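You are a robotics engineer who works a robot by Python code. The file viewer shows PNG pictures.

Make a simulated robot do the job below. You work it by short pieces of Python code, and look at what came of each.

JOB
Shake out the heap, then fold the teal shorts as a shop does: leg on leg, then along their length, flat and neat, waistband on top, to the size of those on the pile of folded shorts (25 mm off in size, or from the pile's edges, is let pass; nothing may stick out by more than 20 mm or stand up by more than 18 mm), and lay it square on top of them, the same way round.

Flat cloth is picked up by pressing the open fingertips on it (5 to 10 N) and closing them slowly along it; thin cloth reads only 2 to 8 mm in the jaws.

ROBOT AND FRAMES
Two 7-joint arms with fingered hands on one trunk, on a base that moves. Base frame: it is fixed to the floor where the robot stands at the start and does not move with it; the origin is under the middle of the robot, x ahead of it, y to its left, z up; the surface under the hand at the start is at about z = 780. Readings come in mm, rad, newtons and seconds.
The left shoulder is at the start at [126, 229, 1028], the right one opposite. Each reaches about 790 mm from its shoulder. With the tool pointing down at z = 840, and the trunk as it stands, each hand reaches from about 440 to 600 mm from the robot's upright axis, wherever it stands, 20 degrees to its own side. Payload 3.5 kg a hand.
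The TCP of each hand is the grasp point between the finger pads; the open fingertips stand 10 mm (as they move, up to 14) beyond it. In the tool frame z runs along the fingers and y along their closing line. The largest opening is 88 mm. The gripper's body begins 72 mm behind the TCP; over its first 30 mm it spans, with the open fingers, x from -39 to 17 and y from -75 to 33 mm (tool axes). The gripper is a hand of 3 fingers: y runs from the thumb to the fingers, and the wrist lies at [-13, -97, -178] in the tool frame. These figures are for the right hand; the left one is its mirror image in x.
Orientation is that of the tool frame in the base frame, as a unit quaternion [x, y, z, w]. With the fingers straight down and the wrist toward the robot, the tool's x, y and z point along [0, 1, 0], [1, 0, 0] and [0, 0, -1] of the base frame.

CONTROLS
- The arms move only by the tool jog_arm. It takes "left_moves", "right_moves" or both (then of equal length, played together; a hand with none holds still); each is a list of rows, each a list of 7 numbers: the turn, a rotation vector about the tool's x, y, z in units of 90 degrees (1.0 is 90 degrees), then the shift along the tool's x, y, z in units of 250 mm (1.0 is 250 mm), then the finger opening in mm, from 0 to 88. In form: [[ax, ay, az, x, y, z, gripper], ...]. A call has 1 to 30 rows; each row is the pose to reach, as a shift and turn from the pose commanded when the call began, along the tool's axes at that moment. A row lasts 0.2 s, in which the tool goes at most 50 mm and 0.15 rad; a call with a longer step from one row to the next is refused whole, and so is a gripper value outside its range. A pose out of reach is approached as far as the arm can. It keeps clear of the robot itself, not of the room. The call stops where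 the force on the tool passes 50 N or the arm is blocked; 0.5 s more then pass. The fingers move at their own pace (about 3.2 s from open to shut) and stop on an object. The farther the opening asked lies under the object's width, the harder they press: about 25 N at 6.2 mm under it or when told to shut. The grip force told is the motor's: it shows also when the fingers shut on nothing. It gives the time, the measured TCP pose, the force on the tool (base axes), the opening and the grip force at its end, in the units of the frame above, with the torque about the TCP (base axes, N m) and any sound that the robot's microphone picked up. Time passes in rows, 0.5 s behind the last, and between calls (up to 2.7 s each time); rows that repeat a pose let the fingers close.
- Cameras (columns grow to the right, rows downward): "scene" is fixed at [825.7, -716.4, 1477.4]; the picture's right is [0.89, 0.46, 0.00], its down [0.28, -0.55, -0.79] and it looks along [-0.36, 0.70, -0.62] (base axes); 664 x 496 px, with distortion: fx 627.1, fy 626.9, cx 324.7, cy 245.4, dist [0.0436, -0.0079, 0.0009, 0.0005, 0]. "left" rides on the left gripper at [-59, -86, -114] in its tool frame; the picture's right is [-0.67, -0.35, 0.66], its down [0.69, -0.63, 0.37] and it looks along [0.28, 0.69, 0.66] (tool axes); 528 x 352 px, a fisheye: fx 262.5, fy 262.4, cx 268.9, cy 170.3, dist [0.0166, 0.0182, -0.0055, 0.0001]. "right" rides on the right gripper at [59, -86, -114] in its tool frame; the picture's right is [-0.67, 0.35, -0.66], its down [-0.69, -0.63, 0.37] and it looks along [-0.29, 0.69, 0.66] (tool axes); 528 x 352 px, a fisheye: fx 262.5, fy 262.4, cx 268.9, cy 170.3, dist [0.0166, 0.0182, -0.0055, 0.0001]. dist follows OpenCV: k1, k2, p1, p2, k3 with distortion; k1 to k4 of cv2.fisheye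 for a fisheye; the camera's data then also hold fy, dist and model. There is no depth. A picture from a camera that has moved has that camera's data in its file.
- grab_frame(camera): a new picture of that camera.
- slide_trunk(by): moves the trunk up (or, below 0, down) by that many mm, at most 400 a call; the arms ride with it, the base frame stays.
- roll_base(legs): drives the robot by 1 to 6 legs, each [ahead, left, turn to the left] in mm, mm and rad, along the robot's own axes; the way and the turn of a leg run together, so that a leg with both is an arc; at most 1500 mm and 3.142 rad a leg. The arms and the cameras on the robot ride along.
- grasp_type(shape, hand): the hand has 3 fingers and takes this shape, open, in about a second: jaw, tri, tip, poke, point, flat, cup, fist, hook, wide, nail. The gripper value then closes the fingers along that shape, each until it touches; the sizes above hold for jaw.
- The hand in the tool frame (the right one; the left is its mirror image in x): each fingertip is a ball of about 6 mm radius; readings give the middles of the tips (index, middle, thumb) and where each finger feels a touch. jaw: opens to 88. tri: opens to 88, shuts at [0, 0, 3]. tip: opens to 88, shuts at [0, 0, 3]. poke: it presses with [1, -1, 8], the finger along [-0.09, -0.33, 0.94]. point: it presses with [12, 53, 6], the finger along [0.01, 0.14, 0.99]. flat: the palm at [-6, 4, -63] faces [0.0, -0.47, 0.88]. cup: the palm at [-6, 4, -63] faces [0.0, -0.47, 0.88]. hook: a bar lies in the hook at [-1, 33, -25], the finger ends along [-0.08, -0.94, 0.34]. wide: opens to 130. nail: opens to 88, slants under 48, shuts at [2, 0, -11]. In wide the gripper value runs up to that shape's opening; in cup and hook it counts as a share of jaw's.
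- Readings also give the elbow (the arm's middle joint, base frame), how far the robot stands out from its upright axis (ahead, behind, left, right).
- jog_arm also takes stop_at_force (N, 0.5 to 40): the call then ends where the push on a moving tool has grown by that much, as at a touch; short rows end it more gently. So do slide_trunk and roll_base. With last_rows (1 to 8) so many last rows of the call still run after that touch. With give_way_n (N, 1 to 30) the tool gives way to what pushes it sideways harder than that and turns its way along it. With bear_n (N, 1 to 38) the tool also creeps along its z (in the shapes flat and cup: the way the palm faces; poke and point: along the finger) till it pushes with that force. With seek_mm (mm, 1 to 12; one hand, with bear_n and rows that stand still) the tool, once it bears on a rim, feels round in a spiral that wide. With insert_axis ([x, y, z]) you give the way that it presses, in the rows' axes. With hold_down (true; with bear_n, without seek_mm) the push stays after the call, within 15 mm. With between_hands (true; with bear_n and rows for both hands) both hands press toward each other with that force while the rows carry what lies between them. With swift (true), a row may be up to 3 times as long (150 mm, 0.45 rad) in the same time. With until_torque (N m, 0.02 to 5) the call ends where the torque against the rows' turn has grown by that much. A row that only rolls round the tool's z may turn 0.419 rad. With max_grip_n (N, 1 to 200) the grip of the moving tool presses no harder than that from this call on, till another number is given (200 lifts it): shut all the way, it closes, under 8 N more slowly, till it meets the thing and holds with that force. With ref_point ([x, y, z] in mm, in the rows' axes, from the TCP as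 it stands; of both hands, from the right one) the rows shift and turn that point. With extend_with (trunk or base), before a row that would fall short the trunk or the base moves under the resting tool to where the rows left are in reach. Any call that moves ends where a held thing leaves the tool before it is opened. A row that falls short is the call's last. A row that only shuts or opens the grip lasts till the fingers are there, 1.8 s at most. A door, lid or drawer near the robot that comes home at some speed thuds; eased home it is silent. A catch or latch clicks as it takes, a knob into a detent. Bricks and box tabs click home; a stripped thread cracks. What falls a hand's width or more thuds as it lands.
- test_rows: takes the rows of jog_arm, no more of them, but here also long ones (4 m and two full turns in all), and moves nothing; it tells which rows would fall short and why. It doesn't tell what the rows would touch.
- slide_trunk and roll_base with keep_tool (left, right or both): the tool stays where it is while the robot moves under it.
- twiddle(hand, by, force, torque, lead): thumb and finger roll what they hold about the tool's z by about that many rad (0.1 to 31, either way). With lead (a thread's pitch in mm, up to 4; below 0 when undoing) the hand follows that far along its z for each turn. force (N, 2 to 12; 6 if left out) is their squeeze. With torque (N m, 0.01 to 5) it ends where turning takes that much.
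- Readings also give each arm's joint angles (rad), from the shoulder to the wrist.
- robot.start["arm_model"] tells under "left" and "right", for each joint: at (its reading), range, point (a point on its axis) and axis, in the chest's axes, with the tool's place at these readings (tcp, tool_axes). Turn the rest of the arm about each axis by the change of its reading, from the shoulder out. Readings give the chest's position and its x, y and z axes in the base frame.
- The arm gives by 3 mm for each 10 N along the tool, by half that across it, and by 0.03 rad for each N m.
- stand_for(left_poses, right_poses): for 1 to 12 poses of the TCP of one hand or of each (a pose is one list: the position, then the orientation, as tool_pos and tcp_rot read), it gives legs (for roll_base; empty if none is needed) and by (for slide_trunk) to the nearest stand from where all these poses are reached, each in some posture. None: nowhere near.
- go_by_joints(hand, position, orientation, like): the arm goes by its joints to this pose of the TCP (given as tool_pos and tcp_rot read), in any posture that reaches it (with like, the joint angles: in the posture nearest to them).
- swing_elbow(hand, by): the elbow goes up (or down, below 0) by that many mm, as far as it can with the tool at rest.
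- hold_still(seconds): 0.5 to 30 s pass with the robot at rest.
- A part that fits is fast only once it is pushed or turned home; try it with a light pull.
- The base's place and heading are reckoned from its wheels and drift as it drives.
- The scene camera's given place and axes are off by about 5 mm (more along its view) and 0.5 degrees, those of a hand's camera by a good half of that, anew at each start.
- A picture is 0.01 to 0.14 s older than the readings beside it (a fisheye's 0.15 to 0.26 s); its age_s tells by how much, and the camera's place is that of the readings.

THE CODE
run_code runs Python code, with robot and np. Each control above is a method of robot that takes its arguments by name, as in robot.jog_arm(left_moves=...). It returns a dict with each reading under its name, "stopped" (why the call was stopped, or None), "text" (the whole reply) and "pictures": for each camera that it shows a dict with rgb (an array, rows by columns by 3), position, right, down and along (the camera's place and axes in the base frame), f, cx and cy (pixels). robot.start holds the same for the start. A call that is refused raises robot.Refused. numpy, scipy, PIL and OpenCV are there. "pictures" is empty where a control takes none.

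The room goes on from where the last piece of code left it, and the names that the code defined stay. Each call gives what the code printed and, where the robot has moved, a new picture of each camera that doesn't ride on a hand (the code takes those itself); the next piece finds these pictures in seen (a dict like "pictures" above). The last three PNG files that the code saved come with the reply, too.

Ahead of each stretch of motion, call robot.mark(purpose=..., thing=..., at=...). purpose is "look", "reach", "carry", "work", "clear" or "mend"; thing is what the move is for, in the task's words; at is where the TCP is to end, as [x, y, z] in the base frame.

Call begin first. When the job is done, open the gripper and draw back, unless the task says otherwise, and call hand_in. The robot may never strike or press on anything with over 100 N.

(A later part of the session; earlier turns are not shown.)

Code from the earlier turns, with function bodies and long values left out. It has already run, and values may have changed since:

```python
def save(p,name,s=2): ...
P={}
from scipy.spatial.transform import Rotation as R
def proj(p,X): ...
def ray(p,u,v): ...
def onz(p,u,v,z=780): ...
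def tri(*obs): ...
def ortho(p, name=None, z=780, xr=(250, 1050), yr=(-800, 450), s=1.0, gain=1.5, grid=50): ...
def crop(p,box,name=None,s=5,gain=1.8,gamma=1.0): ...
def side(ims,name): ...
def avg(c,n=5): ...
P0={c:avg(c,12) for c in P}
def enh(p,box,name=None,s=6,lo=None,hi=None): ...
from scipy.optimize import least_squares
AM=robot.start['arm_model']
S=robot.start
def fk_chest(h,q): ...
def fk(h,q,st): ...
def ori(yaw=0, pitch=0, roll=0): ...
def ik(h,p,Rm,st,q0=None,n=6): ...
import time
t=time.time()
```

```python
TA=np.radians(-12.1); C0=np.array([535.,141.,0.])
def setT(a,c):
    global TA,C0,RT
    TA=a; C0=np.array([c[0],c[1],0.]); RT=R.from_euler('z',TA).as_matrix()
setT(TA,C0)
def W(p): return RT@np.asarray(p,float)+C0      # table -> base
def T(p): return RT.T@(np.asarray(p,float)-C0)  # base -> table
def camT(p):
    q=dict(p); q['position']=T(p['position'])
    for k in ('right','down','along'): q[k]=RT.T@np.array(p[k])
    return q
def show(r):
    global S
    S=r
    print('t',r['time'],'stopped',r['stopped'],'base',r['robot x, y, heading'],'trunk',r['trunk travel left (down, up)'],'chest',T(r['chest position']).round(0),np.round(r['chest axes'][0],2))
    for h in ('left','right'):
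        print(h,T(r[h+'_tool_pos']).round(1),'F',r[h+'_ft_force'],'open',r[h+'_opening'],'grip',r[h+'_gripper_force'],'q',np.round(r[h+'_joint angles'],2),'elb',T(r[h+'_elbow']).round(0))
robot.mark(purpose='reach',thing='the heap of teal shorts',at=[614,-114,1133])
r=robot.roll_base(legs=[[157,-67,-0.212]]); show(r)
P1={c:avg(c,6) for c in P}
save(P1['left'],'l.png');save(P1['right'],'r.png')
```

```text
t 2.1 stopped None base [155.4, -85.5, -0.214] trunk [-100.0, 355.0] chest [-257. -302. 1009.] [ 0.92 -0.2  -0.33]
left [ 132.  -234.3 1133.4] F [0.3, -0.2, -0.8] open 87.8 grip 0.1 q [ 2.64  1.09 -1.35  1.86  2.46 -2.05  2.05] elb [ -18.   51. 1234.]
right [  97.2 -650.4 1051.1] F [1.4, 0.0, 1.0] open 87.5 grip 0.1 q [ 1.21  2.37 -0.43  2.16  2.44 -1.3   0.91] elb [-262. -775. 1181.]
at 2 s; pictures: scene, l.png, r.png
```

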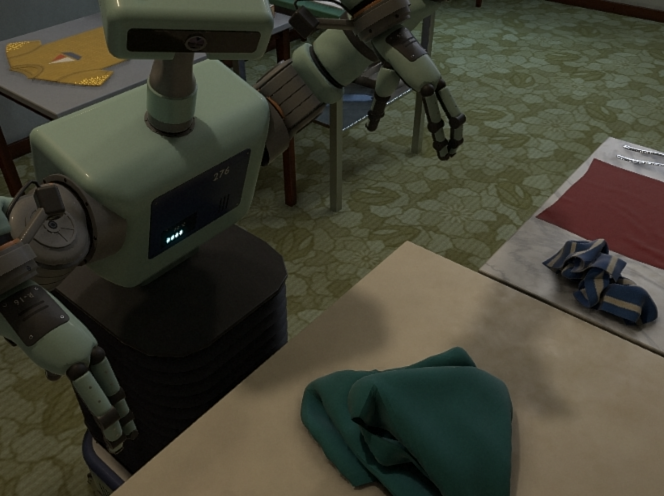

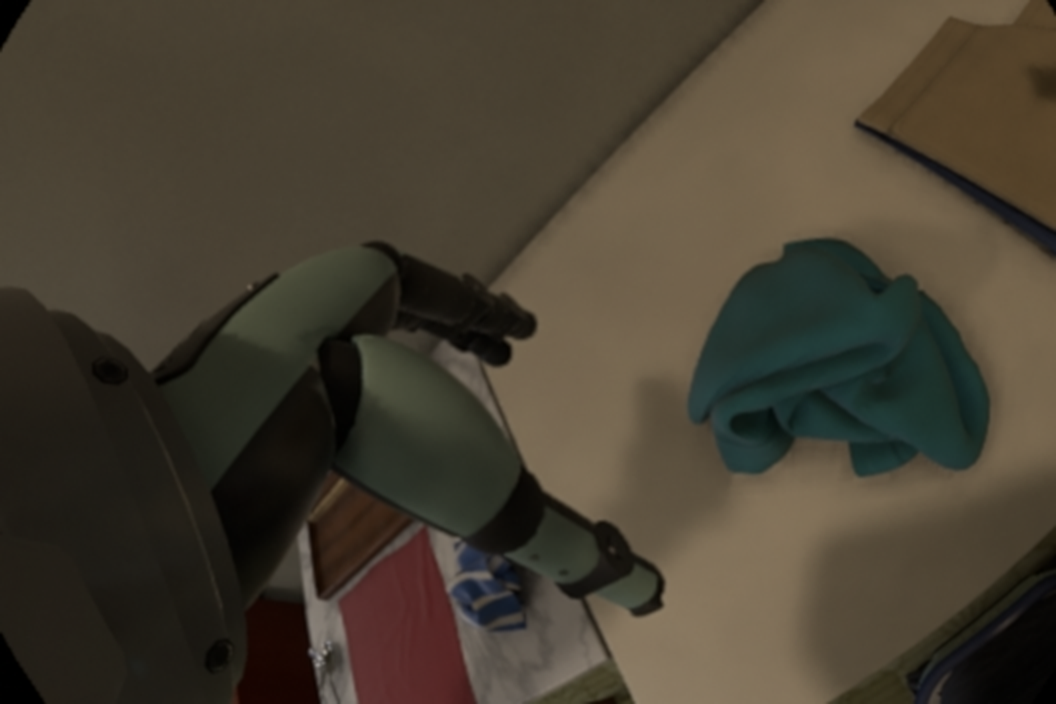

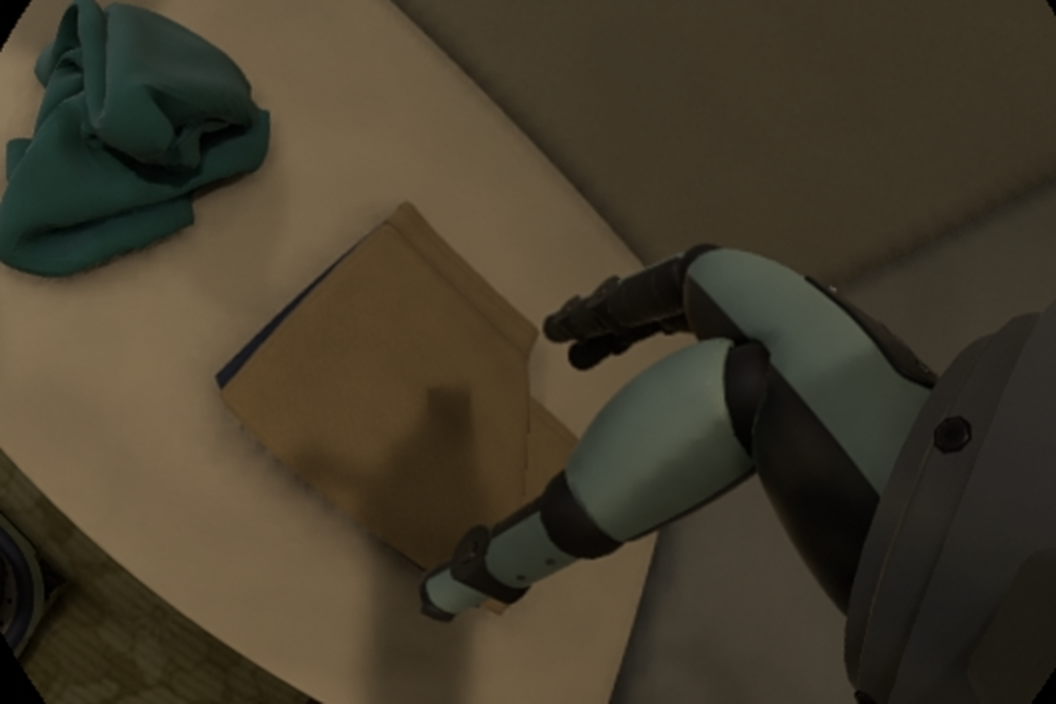

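```python
Q0={c:camT(P0[c]) for c in P0}; Q1={c:camT(P1[c]) for c in P1}
print('far-left top',tri((Q1['left'],428.5,61),(Q1['right'],204,100.5)))
print('far-right top',tri((Q1['left'],474.5,8.5),(Q1['right'],269.5,165)))
print('near-left top',tri((Q0['right'],227.5,230),(Q1['right'],110.5,195)))
print('near-left blue',tri((Q0['right'],223,224),(Q1['right'],107.5,188)))
print('near-right',tri((Q0['right'],315,330),(Q1['right'],250,307)))
print('hem corner',tri((Q0['right'],212,155),(Q1['right'],96.5,111.5),(Q1['scene'],354,486)))
a=ortho(Q1['right'],z=795,xr=(50,500),yr=(-950,-480),s=1.8,gain=2.2)
b=ortho(Q0['right'],z=795,xr=(50,500),yr=(-950,-480),s=1.8,gain=1.8)
side([a,b],'o1.png')
side([enh(P1['left'],(335,110,505,250),s=5,lo=5,hi=75),enh(P1['right'],(0,0,145,145),s=6,lo=3,hi=60)],'c2.png')
a=ortho(Q1['left'],z=785,xr=(0,450),yr=(-560,-100),s=1.8,gain=2.5)
b=ortho(Q0['left'],z=785,xr=(0,450),yr=(-560,-100),s=1.8,gain=1.8)
side([a,b],'o2.png')
```

```text
far-left top (array([ 401.4, -552.8,  798. ]), [2.2, 2.2])
far-right top (array([ 396.4, -741. ,  808.3]), [1.6, 1.6])
near-left top (array([ 135.7, -559.9,  800.1]), [0.6, 0.6])
near-left blue (array([ 143.3, -549.2,  789.9]), [0.1, 0.1])
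near-right (array([ 131.8, -834.9,  805.5]), [1.1, 1.1])
hem corner (array([ 224.8, -438.9,  782.4]), [3.3, 4.5, 7.8])
at 2 s; pictures: o1.png, c2.png, o2.png
```

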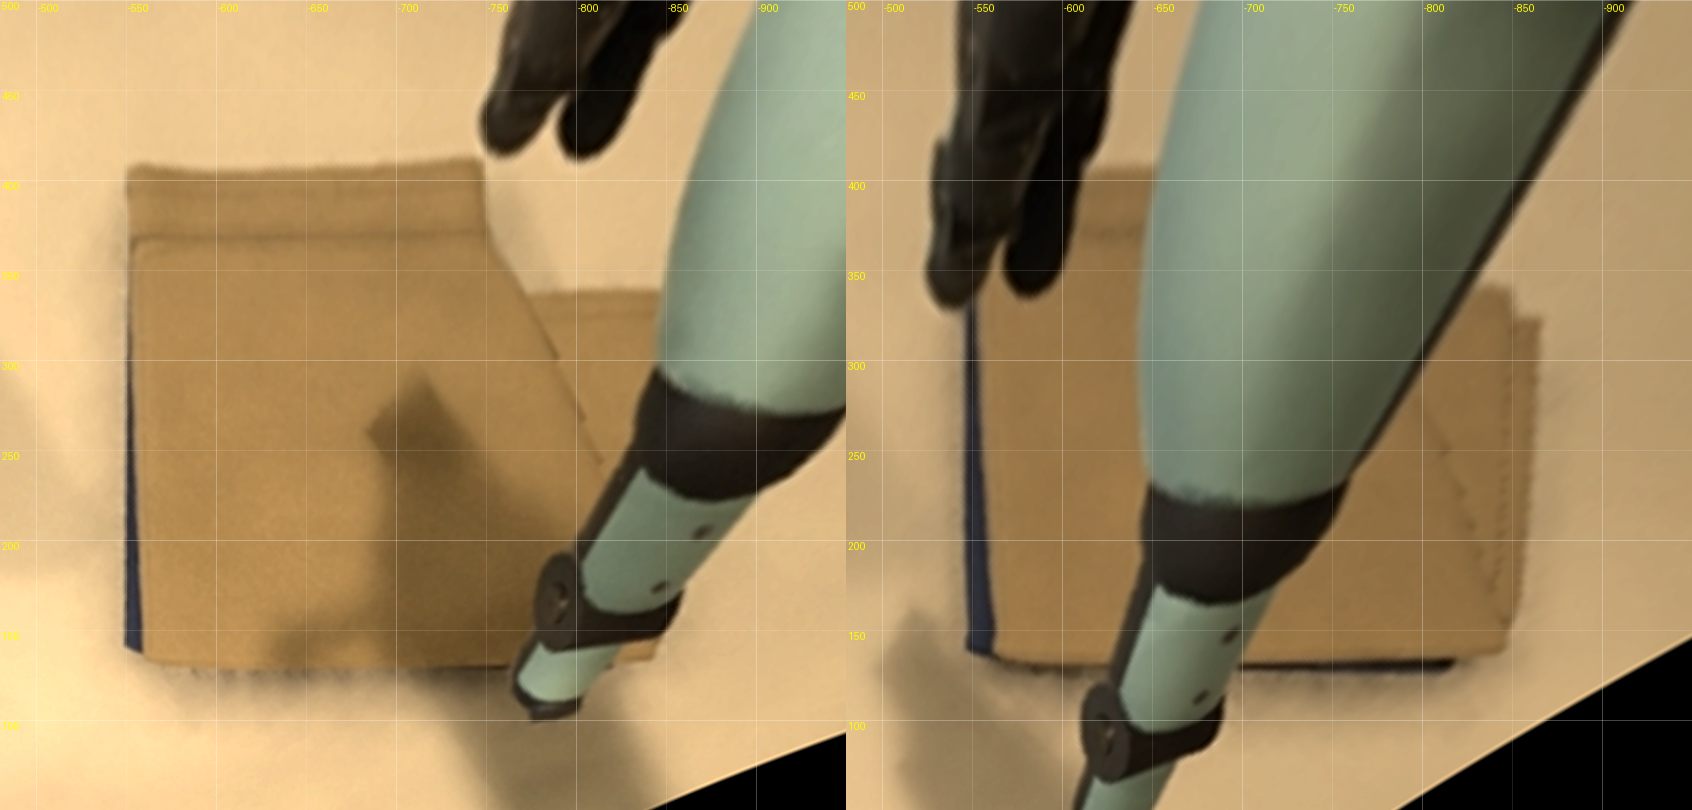

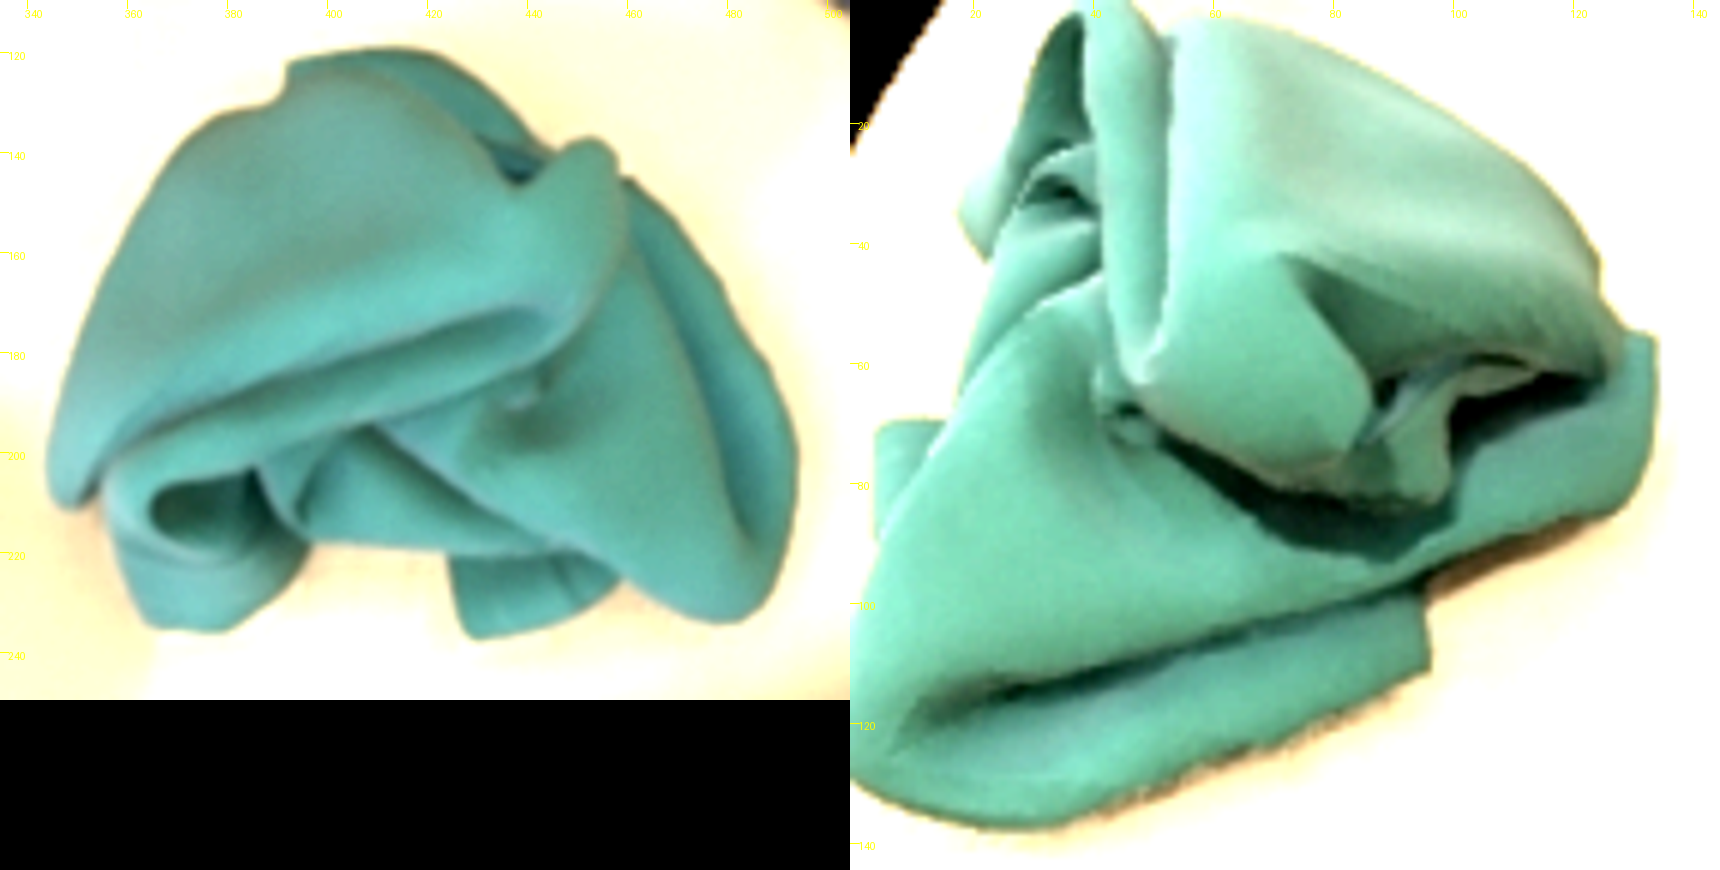

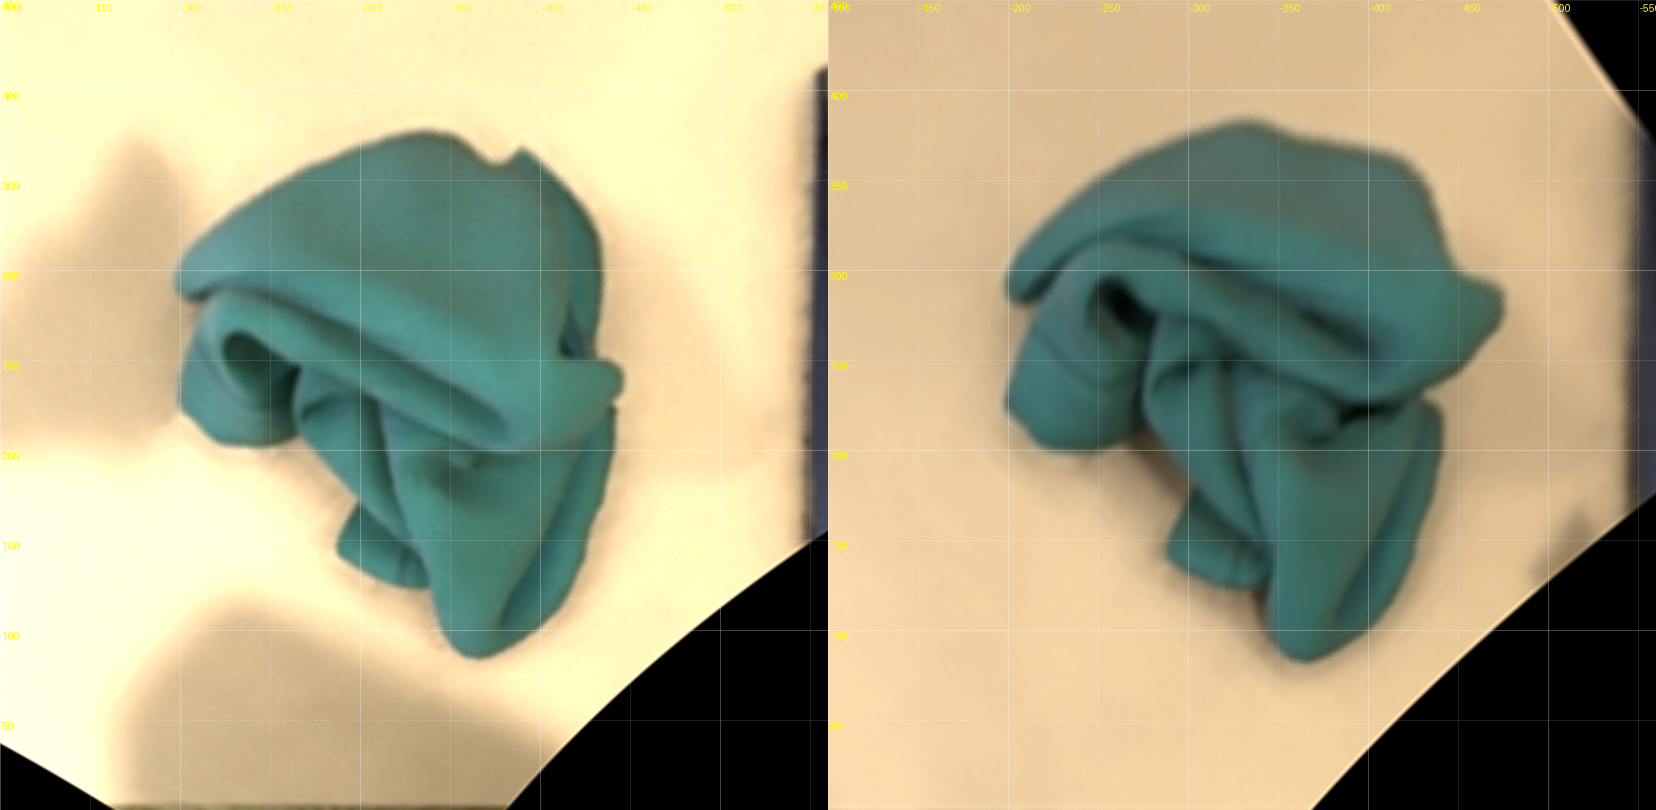

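```python
from scipy.spatial.transform import Slerp
from scipy.interpolate import PchipInterpolator
G={'left':88.,'right':88.}
def pose(h,st=None):
    st=st or S
    return T(st[h+'_tool_pos']), RT.T@R.from_quat(st[h+'_tcp_rot']).as_matrix()
def dense(h,wps,start=None,M=200):
    p0,R0=start or pose(h)
    ps=[p0];Rs=[R0];gs=[G[h]]
    for w in wps:
        ps.append(np.array(w[0],float) if w[0] is not None else ps[-1]); Rs.append(w[1] if len(w)>1 and w[1] is not None else Rs[-1]); gs.append(w[2] if len(w)>2 and w[2] is not None else gs[-1])
    return np.array(ps),R.from_matrix(np.array(Rs)),np.array(gs,float)
def plan(L=None,Rr=None,v=40,w=0.12,n=None,hold=0,ease=True,smooth=True,start={}):
    # waypoints (pos,R,grip) in the table frame; both lists equally long
    D={h:dense(h,x,start.get(h)) for h,x in (('left',L),('right',Rr)) if x}
    K=len(next(iter(D.values()))[0])
    seg=np.zeros(K-1)
    for h,(ps,Rs,gs) in D.items():
        assert len(ps)==K
        seg=np.maximum(seg,np.maximum(np.linalg.norm(np.diff(ps,axis=0),axis=1)/v,(Rs[:-1].inv()*Rs[1:]).magnitude()/w))
    seg=np.maximum(seg,1e-3); tk=np.r_[0,np.cumsum(seg)]
    if n is None: n=max(1,int(np.ceil(tk[-1]+(2 if ease else 0))))
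    wt=np.ones(n)
    if ease and n>=5: wt[0]=wt[-1]=.35; wt[1]=wt[-2]=.7
    tt=np.clip(np.cumsum(wt)/wt.sum()*tk[-1],0,tk[-1]); tt=np.r_[tt,[tk[-1]]*hold]
    out={};ab={}
    for h,(ps,Rs,gs) in D.items():
        pp=PchipInterpolator(tk,ps)(tt) if smooth and K>2 else np.stack([np.interp(tt,tk,ps[:,i]) for i in range(3)],1)
        RR=Slerp(tk,Rs)(tt); gg=np.interp(tt,tk,gs)
        R0=Rs[0]; rv=(R0.inv()*RR).as_rotvec()/(np.pi/2); sh=R0.inv().apply(pp-ps[0])/250
        out[h+'_moves']=np.c_[rv,sh,np.clip(gg,0,88)].round(5).tolist()
    return out
def test(rows):
    r=robot.test_rows(**rows); print(len(next(iter(rows.values()))),'rows:',r['text']); return r
def go(rows,**kw):
    r=robot.jog_arm(**rows,**kw)
    for h in ('left','right'):
        if h+'_moves' in rows: G[h]=rows[h+'_moves'][-1][6]
    show(r); return r
def cam(c,n=4): return camT(avg(c,n))
rows=plan(L=[([185,-175,1020],ori(-40),70),([225,-185,890],ori(-80),55)],Rr=[([110,-470,980],ori(-4),70),([140,-320,880],ori(-15),50)])
test(rows)
rows2=plan(L=[([185,-175,1020],ori(-40),70),([225,-185,890],ori(-80),55),([232,-220,790],None,None)],Rr=[([110,-470,980],ori(-4),70),([140,-320,880],ori(-15),50),([148,-305,790],None,None)])
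test(rows2)
```

```text
14 rows: right hand would fall short: row 10, 11, 12, 13, 14 (row 10: joint 2 at its end (1 is at the shoulder); short by 31.0 mm and 0.035 rad; another posture of the arm reaches the last pose; with extend_with the robot looks for a place from which the rows are in reach)
left fingertips at the last pose, as now bent (base frame): [[709.0, -135.0, 889.0], [723.0, -137.0, 888.0], [718.0, -36.0, 890.0]]
right fingertips at the last pose, as now bent (base frame): [[650.0, -218.0, 880.0], [645.0, -231.0, 879.0], [560.0, -178.0, 880.0]]
17 rows: right hand would fall short: row 10, 11, 12, 13, 14, 15, 16, 17 (row 10: joint 2 at its end (1 is at the shoulder); short by 35.0 mm and 0.035 rad; another posture of the arm reaches the last pose; with extend_with the robot looks for a place from which the rows are in reach)
left fingertips at the last pose, as now bent (base frame): [[709.0, -171.0, 789.0], [723.0, -173.0, 788.0], [717.0, -72.0, 790.0]]
right fingertips at the last pose, as now bent (base frame): [[661.0, -205.0, 789.0], [656.0, -218.0, 788.0], [571.0, -165.0, 790.0]]
at 2 s; pictures: scene
```

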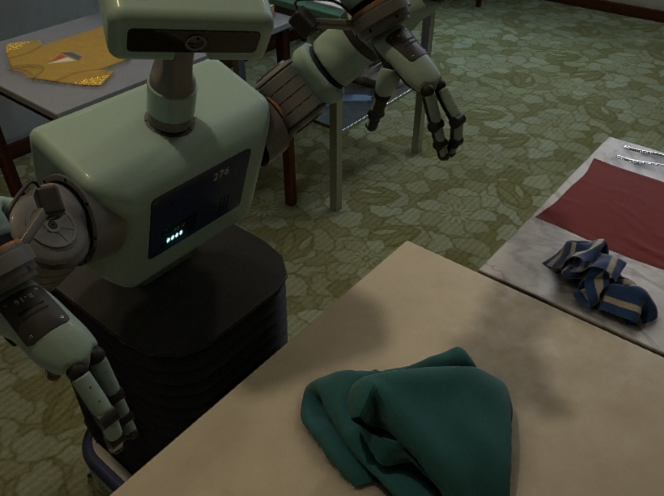

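```python
def iks(h,p,Rm,st=None,n=40,seed=0):
    st=st or S; rg=np.array(AM[h]['range']); rs=np.random.RandomState(seed); out=[]
    pw=W(p); Rw=RT@Rm
    for k in range(n):
        qq=rg[:,0]+(.05+.9*rs.rand(7))*(rg[:,1]-rg[:,0])
        def f(q):
            a,b,_=fk(h,q,st); return np.r_[a-pw,200*R.from_matrix(b@Rw.T).as_rotvec()]
        s=least_squares(f,qq,bounds=(rg[:,0]+.03,rg[:,1]-.03),max_nfev=50)
        if np.linalg.norm(s.fun)<1.5:
            pts=fk(h,s.x,st)[2]; out.append((s.x,T(pts[3]),np.min(np.minimum(s.x-rg[:,0],rg[:,1]-s.x))))
    return out
np.set_printoptions(suppress=True,linewidth=160)
for h,p,Rm in [('right',[148,-305,790],ori(-15)),('right',[148,-305,790],ori(30)),('left',[232,-220,790],ori(-80))]:
    print(h,p)
    for q,e,m in sorted(iks(h,p,Rm),key=lambda a:(np.sign(a[0][5]),a[1][2])): print(q.round(2),e.round(0),round(m,2))
```

```text
right [148, -305, 790]
[ 0.79 -0.3  -0.45  2.03  0.57 -2.79  1.78] [ -92. -413.  750.] 0.07
[ 0.78 -0.33 -0.44  2.02  0.47 -2.73  1.69] [ -98. -406.  750.] 0.07
[ 0.77 -0.34 -0.43  2.02  0.44 -2.71  1.67] [-100. -404.  751.] 0.06
[ 0.76 -0.36 -0.43  2.02  0.39 -2.66  1.61] [-104. -400.  751.] 0.04
[ 0.76 -0.36 -0.42  2.02  0.38 -2.66  1.6 ] [-105. -399.  752.] 0.04
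[ 0.76 -0.37 -0.42  2.02  0.36 -2.64  1.59] [-106. -398.  752.] 0.03
[ 1.59  0.54 -1.2   2.06  1.81 -2.58  2.97] [  94. -575.  940.] 0.03
[ 1.6   0.54 -1.21  2.06  1.81 -2.57  2.97] [  94. -575.  942.] 0.04
[ 1.6   0.54 -1.21  2.06  1.81 -2.56  2.96] [  94. -575.  943.] 0.04
[ 1.66  0.56 -1.27  2.06  1.78 -2.46  2.94] [  98. -576.  961.] 0.07
[ 1.68  0.57 -1.29  2.07  1.77 -2.42  2.93] [  99. -575.  968.] 0.08
[ 1.69  0.58 -1.3   2.07  1.76 -2.4   2.91] [  99. -577.  970.] 0.09
[ 0.76 -0.36 -0.42  2.02  1.3   2.66  2.52] [-105. -399.  752.] 0.04
[ 1.48  0.49 -1.09  2.06  2.53  2.82 -2.59] [  84. -571.  906.] 0.04
[ 1.48  0.49 -1.09  2.06  2.53  2.82 -2.59] [  84. -571.  906.] 0.04
[ 1.48  0.49 -1.1   2.06  2.55  2.81 -2.57] [  85. -571.  908.] 0.05
[ 1.55  0.52 -1.16  2.06  2.75  2.66 -2.37] [  91. -574.  928.] 0.11
[ 1.94  0.61 -1.55  2.07 -2.82  2.06 -1.66] [ 102. -565. 1042.] 0.04
[ 2.02  0.61 -1.62  2.07 -2.73  1.96 -1.57] [ 101. -559. 1063.] 0.14
[ 2.06  0.61 -1.66  2.07 -2.67  1.9  -1.52] [  99. -555. 1075.] 0.19
right [148, -305, 790]
[ 0.77 -0.2  -0.28  2.15  0.94 -2.53  0.98] [ -83. -446.  739.] 0.2
[ 0.76 -0.24 -0.26  2.15  0.9  -2.53  0.93] [ -90. -436.  740.] 0.16
[ 0.73 -0.37 -0.2   2.14  0.74 -2.48  0.74] [-109. -404.  747.] 0.03
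[ 0.89  0.11 -0.44  2.15  1.2  -2.48  1.3 ] [ -33. -523.  752.] 0.36
[ 0.97  0.28 -0.55  2.16  1.27 -2.36  1.42] [  -5. -563.  775.] 0.35
[ 1.02  0.36 -0.6   2.16  1.29 -2.29  1.46] [   8. -581.  789.] 0.35
[ 1.08  0.45 -0.68  2.17  1.31 -2.2   1.51] [  23. -600.  811.] 0.35
[ 1.19  0.57 -0.8   2.17  1.32 -2.05  1.57] [  42. -623.  846.] 0.34
[ 1.35  0.7  -0.97  2.18  1.32 -1.86  1.64] [  62. -643.  897.] 0.33
[ 1.39  0.73 -1.02  2.18  1.32 -1.81  1.65] [  66. -646.  912.] 0.33
[ 1.61  0.82 -1.26  2.19  1.29 -1.59  1.73] [  79. -652.  974.] 0.33
[ 1.88  0.87 -1.56  2.19  1.23 -1.33  1.82] [  84. -641. 1046.] 0.32
[ 1.94  0.86 -1.62  2.19  1.23 -1.29  1.84] [  84. -636. 1059.] 0.32
[ 2.69  0.47 -2.44  2.17  0.67 -0.55  2.57] [  24. -486. 1224.] 0.12
[ 2.75  0.39 -2.51  2.16  0.51 -0.5   2.77] [  11. -462. 1231.] 0.06
[ 0.72 -0.37 -0.2   2.14  1.95  2.48  1.95] [-110. -403.  747.] 0.03
[ 1.55  0.8  -1.19  2.19 -2.83  1.65 -2.42] [  77. -651.  958.] 0.03
[ 1.56  0.81 -1.21  2.19 -2.82  1.63 -2.41] [  77. -652.  961.] 0.04
[ 1.7   0.85 -1.35  2.18 -2.73  1.5  -2.27] [  82. -650.  998.] 0.13
[ 2.09  0.85 -1.78  2.18 -2.57  1.15 -1.88] [  81. -622. 1096.] 0.29
[ 2.37  0.74 -2.09  2.18 -2.55  0.89 -1.53] [  66. -577. 1161.] 0.31
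left [232, -220, 790]
[ 1.06  0.03  0.19  1.68  1.89 -2.8   0.36] [   6. -102.  786.] 0.06
[ 1.32  0.9  -0.82  1.7   1.96 -1.38 -0.07] [ 44.  95. 923.] 0.81
[ 1.43  0.98 -1.    1.7   2.02 -1.23 -0.13] [ 48. 101. 955.] 0.82
[ 1.54  1.02 -1.16  1.7   2.07 -1.1  -0.19] [ 51. 104. 982.] 0.79
[ 1.73  1.07 -1.44  1.7   2.18 -0.91 -0.31] [  55.  100. 1026.] 0.69
[ 2.4  -0.35  2.47  1.69 -0.58 -1.92 -1.63] [  12. -283. 1071.] 0.05
[ 1.95  1.06 -1.76  1.7   2.36 -0.72 -0.5 ] [  58.   85. 1072.] 0.5
[ 1.98  1.06 -1.8   1.7   2.39 -0.7  -0.52] [  58.   82. 1077.] 0.47
[ 2.39  0.83 -2.45  1.69 -2.83 -0.49 -1.44] [  59.    5. 1162.] 0.03
[ 2.4   0.83 -2.46  1.69 -2.81 -0.49 -1.45] [  59.    4. 1163.] 0.05
[ 2.41  0.81 -2.49  1.69 -2.74 -0.5  -1.5 ] [  59.   -1. 1166.] 0.08
[ 2.43  0.78 -2.53  1.69 -2.64 -0.51 -1.57] [  58.   -9. 1170.] 0.04
[1.05 0.09 0.12 1.68 2.76 2.66 1.21] [  9. -84. 786.] 0.11
[1.06 0.02 0.2  1.68 2.52 2.82 1.  ] [   6. -104.  786.] 0.04
[ 1.11  0.61 -0.38  1.68 -2.47  1.87  2.03] [ 30.  43. 841.] 0.4
[ 1.53  1.02 -1.15  1.7  -1.68  1.11  2.35] [ 51. 104. 981.] 0.65
[ 1.68  1.06 -1.38  1.7  -1.5   0.95  2.36] [  54.  101. 1017.] 0.64
[ 1.78  1.07 -1.51  1.7  -1.38  0.86  2.34] [  56.   97. 1036.] 0.66
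[ 2.37 -0.37  2.42  1.68  1.33  1.96  0.27] [  12. -285. 1062.] 0.03
[ 2.38 -0.37  2.44  1.69  1.33  1.95  0.27] [  11. -285. 1065.] 0.03
[ 2.39 -0.36  2.45  1.69  1.33  1.93  0.27] [  12. -284. 1067.] 0.04
[ 2.4  -0.35  2.47  1.69  1.33  1.92  0.28] [  12. -283. 1070.] 0.05
[ 2.42 -0.32  2.51  1.69  1.32  1.87  0.29] [  14. -279. 1079.] 0.05
[ 2.09  1.03 -1.96  1.7  -0.9   0.61  2.16] [  59.   69. 1100.] 0.6
at 2 s; pictures: none, as the robot has not moved
```

```python
def quatW(Rm): return R.from_matrix(RT@Rm).as_quat().round(5).tolist()
def gbj(h,p,Rm,like=None):
    kw={} if like is None else {'like':list(like)}
    r=robot.go_by_joints(hand=h,position=W(p).round(1).tolist(),orientation=quatW(Rm),**kw); show(r); return r
def mark(purpose,thing,p): robot.mark(purpose=purpose,thing=thing,at=W(p).round(0).tolist())
mark('reach','far waistband corner of the teal shorts',[225,-180,890])
rows=plan(L=[([185,-185,1020],ori(-40),70),([225,-180,890],ori(-80),55)])
go(rows)
mark('reach','near waistband corner of the teal shorts',[130,-335,900])
gbj('right',[130,-335,900],ori(25),like=[1.7,0.85,-1.3,2.2,1.3,-1.6,1.8])
Q2={c:cam(c) for c in P}
crop(Q2['left'],(0,0,528,352),'l.png',s=2.5,gain=2.5);crop(Q2['right'],(0,0,528,352),'r.png',s=2.5,gain=2.5)
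```

```text
t 6.0 stopped None base [155.2, -85.4, -0.214] trunk [-100.0, 355.0] chest [-257. -302. 1009.] [ 0.92 -0.2  -0.33]
left [ 224.8 -179.6  891.7] F [-1.8, 0.6, -0.7] open 56.2 grip 0.0 q [ 1.52  1.13 -0.84  1.76  2.26 -1.46 -0.03] elb [  33.  129. 1001.]
right [  97.6 -649.9 1050.9] F [0.7, 0.5, 0.8] open 87.5 grip 0.1 q [ 1.21  2.37 -0.43  2.16  2.44 -1.3   0.91] elb [-263. -775. 1180.]
t 9.1 stopped None base [155.2, -85.4, -0.214] trunk [-100.0, 355.0] chest [-256. -301. 1009.] [ 0.92 -0.2  -0.33]
left [ 224.9 -178.9  891.5] F [-2.1, 0.6, -0.4] open 56.2 grip 0.0 q [ 1.52  1.13 -0.84  1.76  2.26 -1.46 -0.03] elb [  33.  129. 1002.]
right [ 130.1 -335.1  900. ] F [1.2, -0.6, 0.9] open 87.8 grip 0.1 q [ 1.92  1.01 -1.19  2.31  1.7  -1.69  1.88] elb [  64. -674. 1076.]
at 9 s; pictures: scene, l.png, r.png
```

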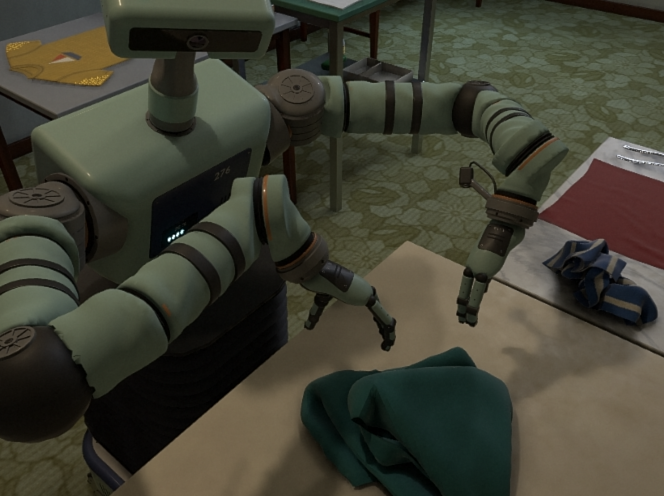

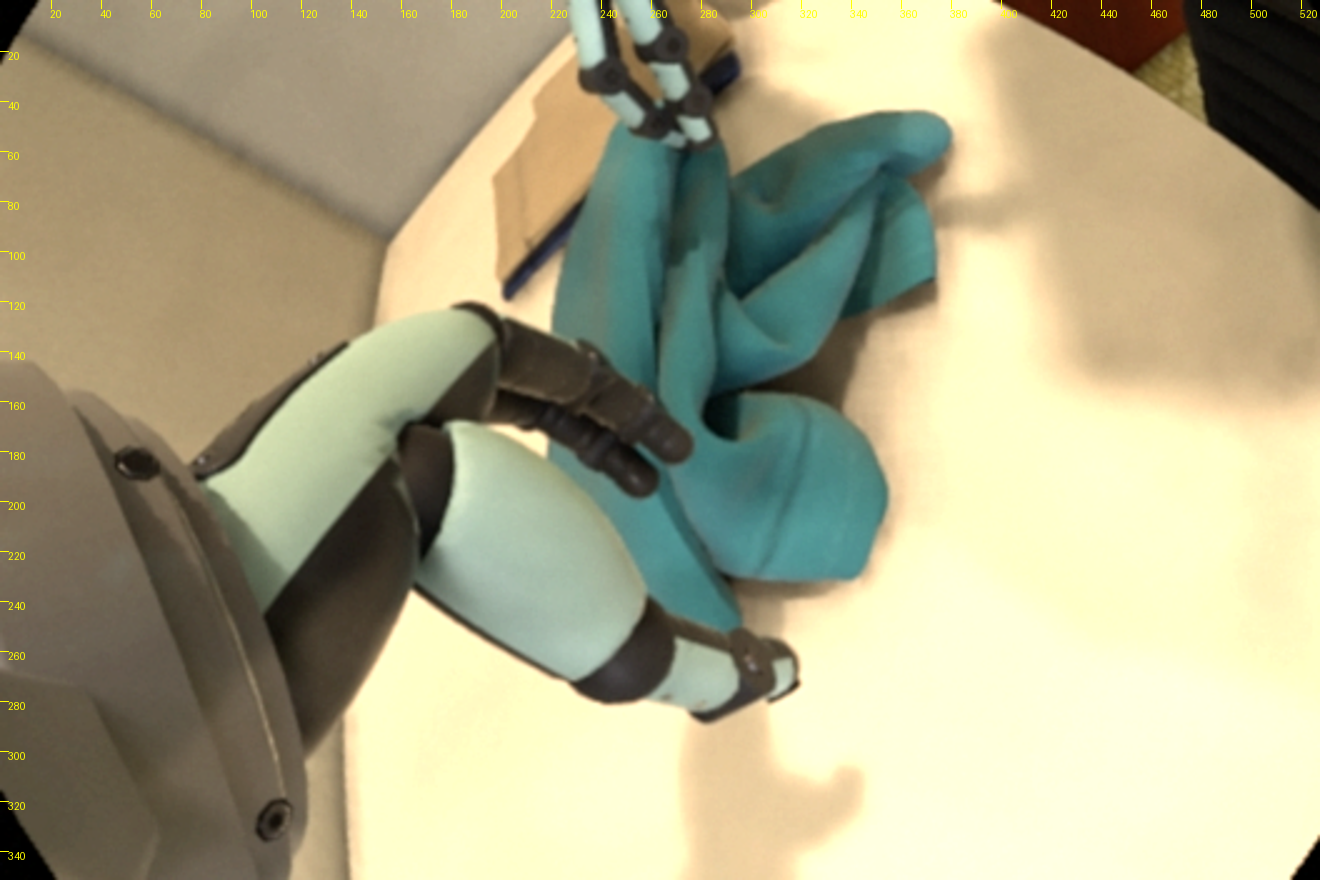

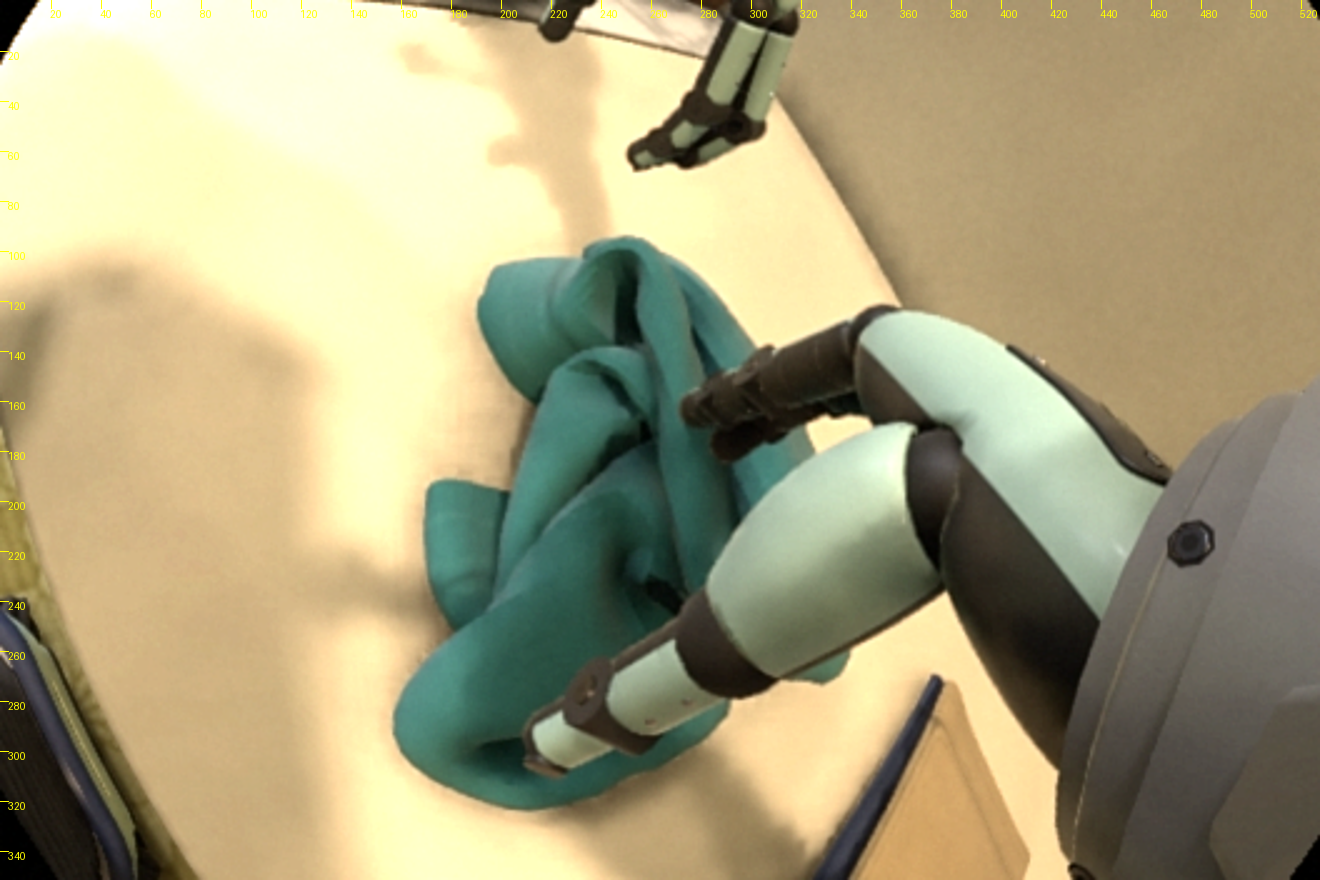

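```python
Q2={c:cam(c,8) for c in P}
side([enh(Q2['left'],(270,35,390,245),s=5,lo=5,hi=75),enh(Q2['right'],(150,85,280,275),s=5,lo=3,hi=70)],'c2.png')
print('B tip',tri((Q2['left'],373,111),(Q2['right'],171.5,192.5)))
print('A corner',tri((Q2['left'],343,231),(Q2['right'],197,107)))
print('A2',tri((Q2['left'],355,199),(Q2['right'],190.5,126)))
a=ortho(Q2['left'],z=788,xr=(70,340),yr=(-420,-150),s=3,gain=2.2)
b=ortho(Q2['right'],z=788,xr=(70,340),yr=(-420,-150),s=3,gain=2.2)
side([a,b],'o2.png')
```

```text
B tip (array([ 142.8, -286.9,  789.8]), [1.1, 1.1])
A corner (array([ 230.3, -198.2,  778.2]), [0.3, 0.3])
A2 (array([ 207. , -221.2,  778.4]), [1.0, 1.0])
at 9 s; pictures: c2.png, o2.png
```

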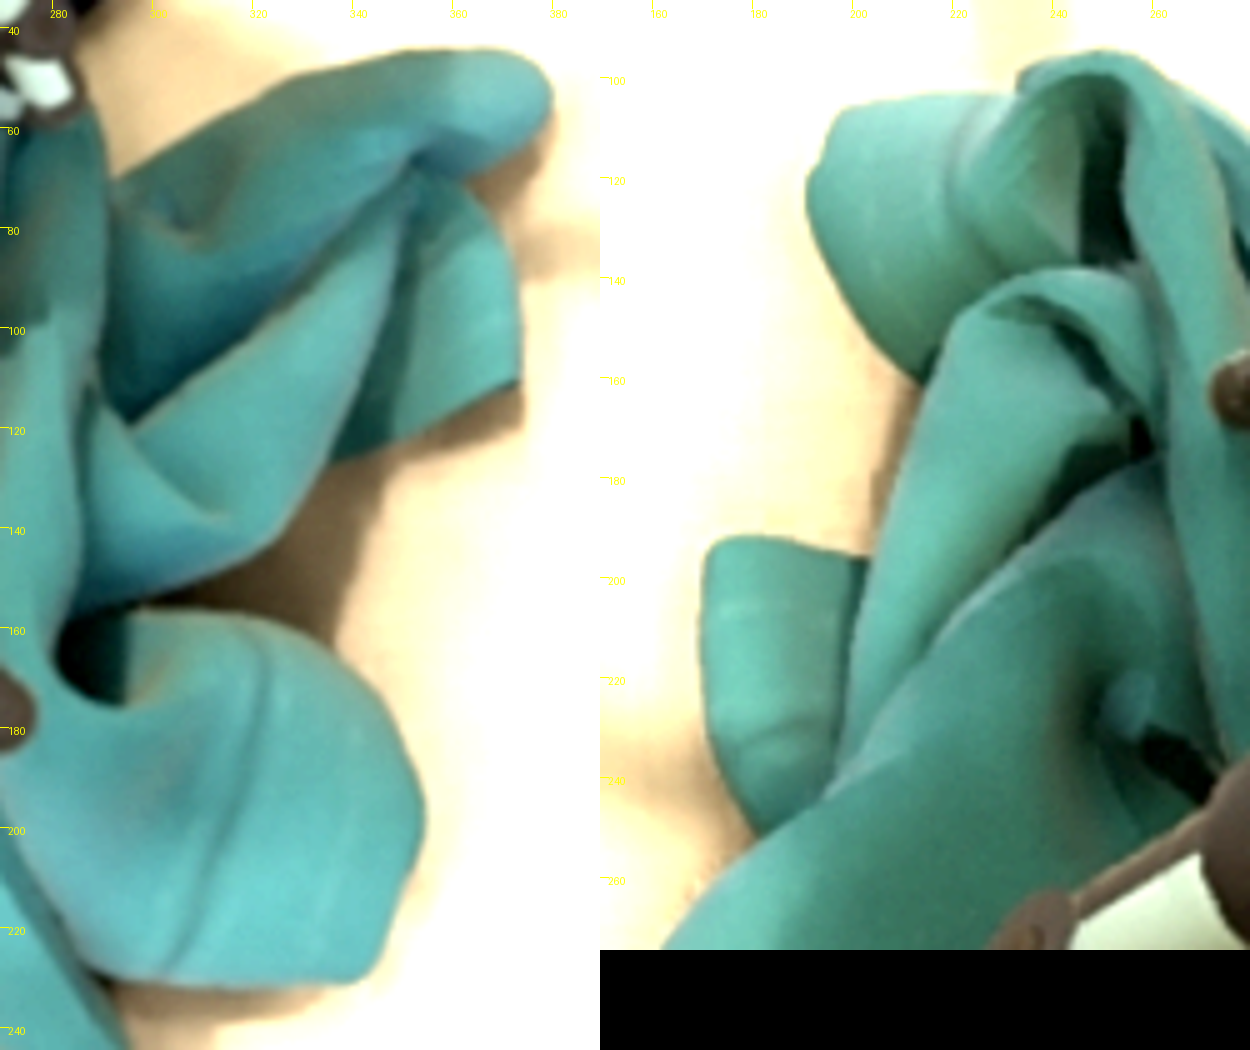

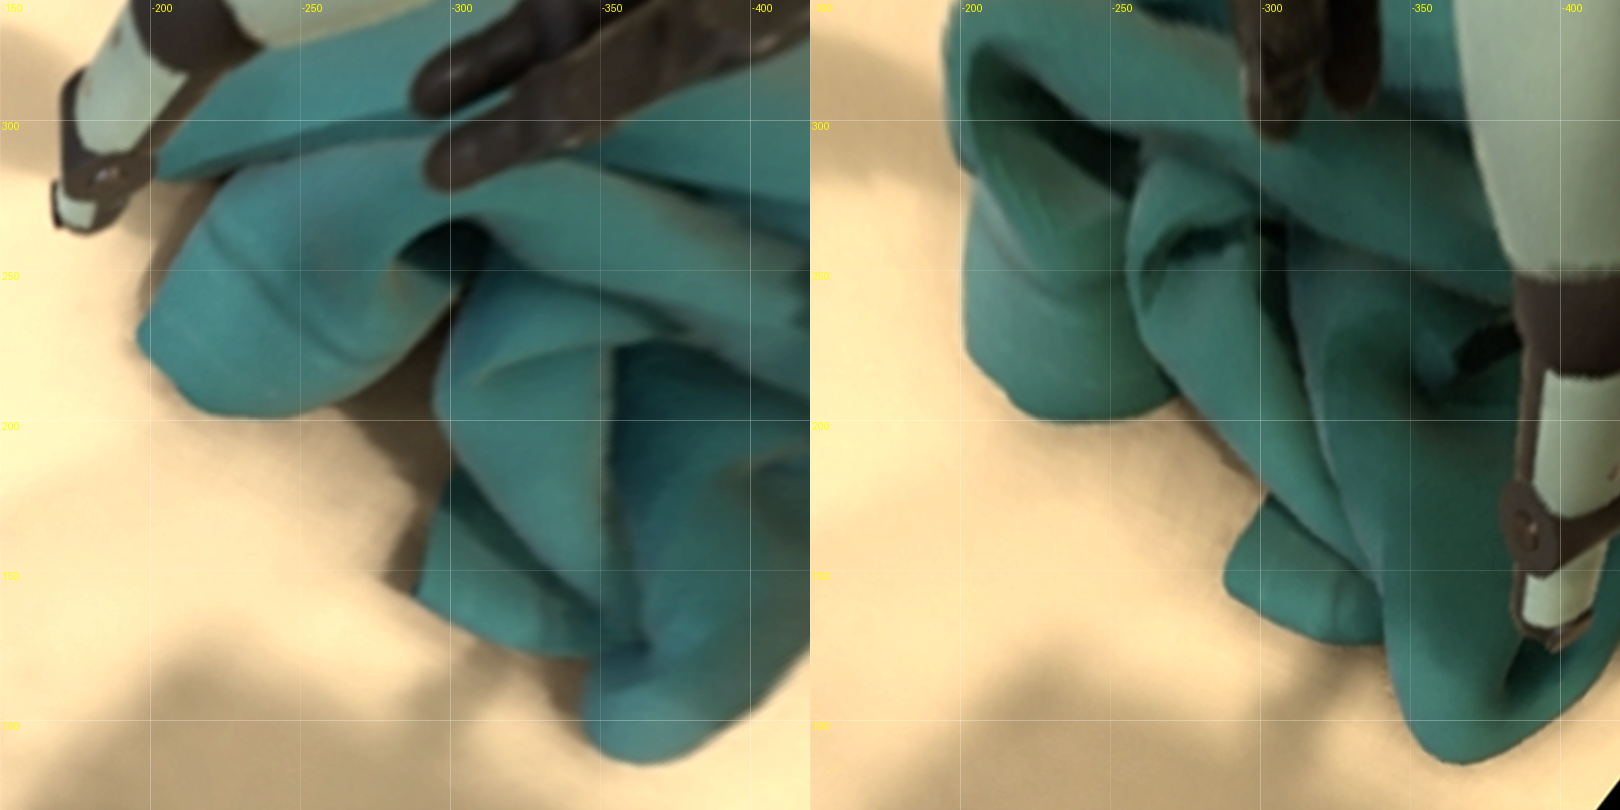

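```python
mark('reach','waistband corner of the teal shorts',[233,-222,790])
go(plan(L=[([231,-213,835],ori(-72),46),([233,-222,803],ori(-70),46)],v=30))
def still(n,g,hands=('left',)): return {h+'_moves':[[0,0,0,0,0,0,float(g if np.isscalar(g) else g[i])] for i in range(n)] for h in hands}
r=go(still(8,46),bear_n=7)
print(r['text'])
Q3={c:cam(c,2) for c in P}
crop(Q3['left'],(150,80,450,330),'l.png',s=3,gain=2.3);crop(Q3['right'],(120,0,380,280),'r.png',s=3,gain=2.3)
```

```text
t 10.8 stopped None base [155.2, -85.4, -0.214] trunk [-100.0, 355.0] chest [-256. -301. 1009.] [ 0.92 -0.2  -0.33]
left [ 232.5 -222.1  803.1] F [-1.3, 1.2, 1.8] open 45.4 grip 0.1 q [ 1.41  1.   -0.94  1.8   1.86 -1.24  0.16] elb [ 43. 107. 955.]
right [ 129.9 -335.   900.1] F [0.2, -0.8, 1.3] open 87.8 grip 0.0 q [ 1.92  1.01 -1.19  2.31  1.7  -1.69  1.88] elb [  64. -674. 1076.]
t 13.0 stopped None base [155.2, -85.4, -0.214] trunk [-100.0, 355.0] chest [-257. -301. 1009.] [ 0.92 -0.2  -0.33]
left [ 232.  -222.   797.9] F [-1.5, 0.4, 5.9] open 45.4 grip 0.0 q [ 1.39  0.99 -0.94  1.8   1.85 -1.23  0.15] elb [ 42. 108. 951.]
right [ 129.8 -335.   900.2] F [0.1, -0.7, 1.0] open 87.8 grip 0.1 q [ 1.92  1.01 -1.19  2.31  1.7  -1.69  1.87] elb [  64. -674. 1076.]
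time: 13.0
left_tool_pos: [715.3, -124.7, 797.9]
left_tcp_rot: [0.998, 0.068, 0.0, 0.002]
left_ft_force: [-1.5, 0.4, 5.9]
left_mean force: [-1.77, 1.54, 3.56]
left_ft_torque: [0.18, -0.24, 0.21]
left_opening: 45.4
left_gripper_force: 0.0
left_shape: jaw
left_fingertips: [[-4.9, 28.6, 3.9], [8.6, 28.8, 2.5], [0.4, -30.3, 2.9]]
left_joint angles: [1.393, 0.991, -0.937, 1.798, 1.85, -1.225, 0.148]
left_elbow: [599.0, 238.0, 951.0]
right_tool_pos: [591.7, -213.8, 900.2]
right_tcp_rot: [0.625, 0.781, -0.002, -0.002]
right_ft_force: [0.1, -0.7, 1.0]
right_mean force: [0.31, -0.77, 1.04]
right_ft_torque: [0.14, 0.01, 0.01]
right_opening: 87.8
right_gripper_force: 0.1
right_shape: jaw
right_fingertips: [[5.3, 49.2, 1.7], [-8.6, 50.3, 3.0], [0.4, -50.5, 1.1]]
right_joint angles: [1.918, 1.007, -1.192, 2.313, 1.702, -1.689, 1.874]
right_elbow: [456.0, -531.0, 1076.0]
left joints allow a turn about the tool's z of: [1.571, -1.745]
trunk travel left (down, up): [-100.0, 355.0]
robot x, y, heading: [155.2, -85.4, -0.214]
stands out: [600.0, 260.0, 480.0, 430.0]
chest position: [221.0, -99.7, 1009.1]
chest axes: [[0.9236, -0.1996, -0.3272], [0.2112, 0.9774, -0.0002], [0.3198, -0.0689, 0.945]]
at 13 s; pictures: scene, l.png, r.png
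```

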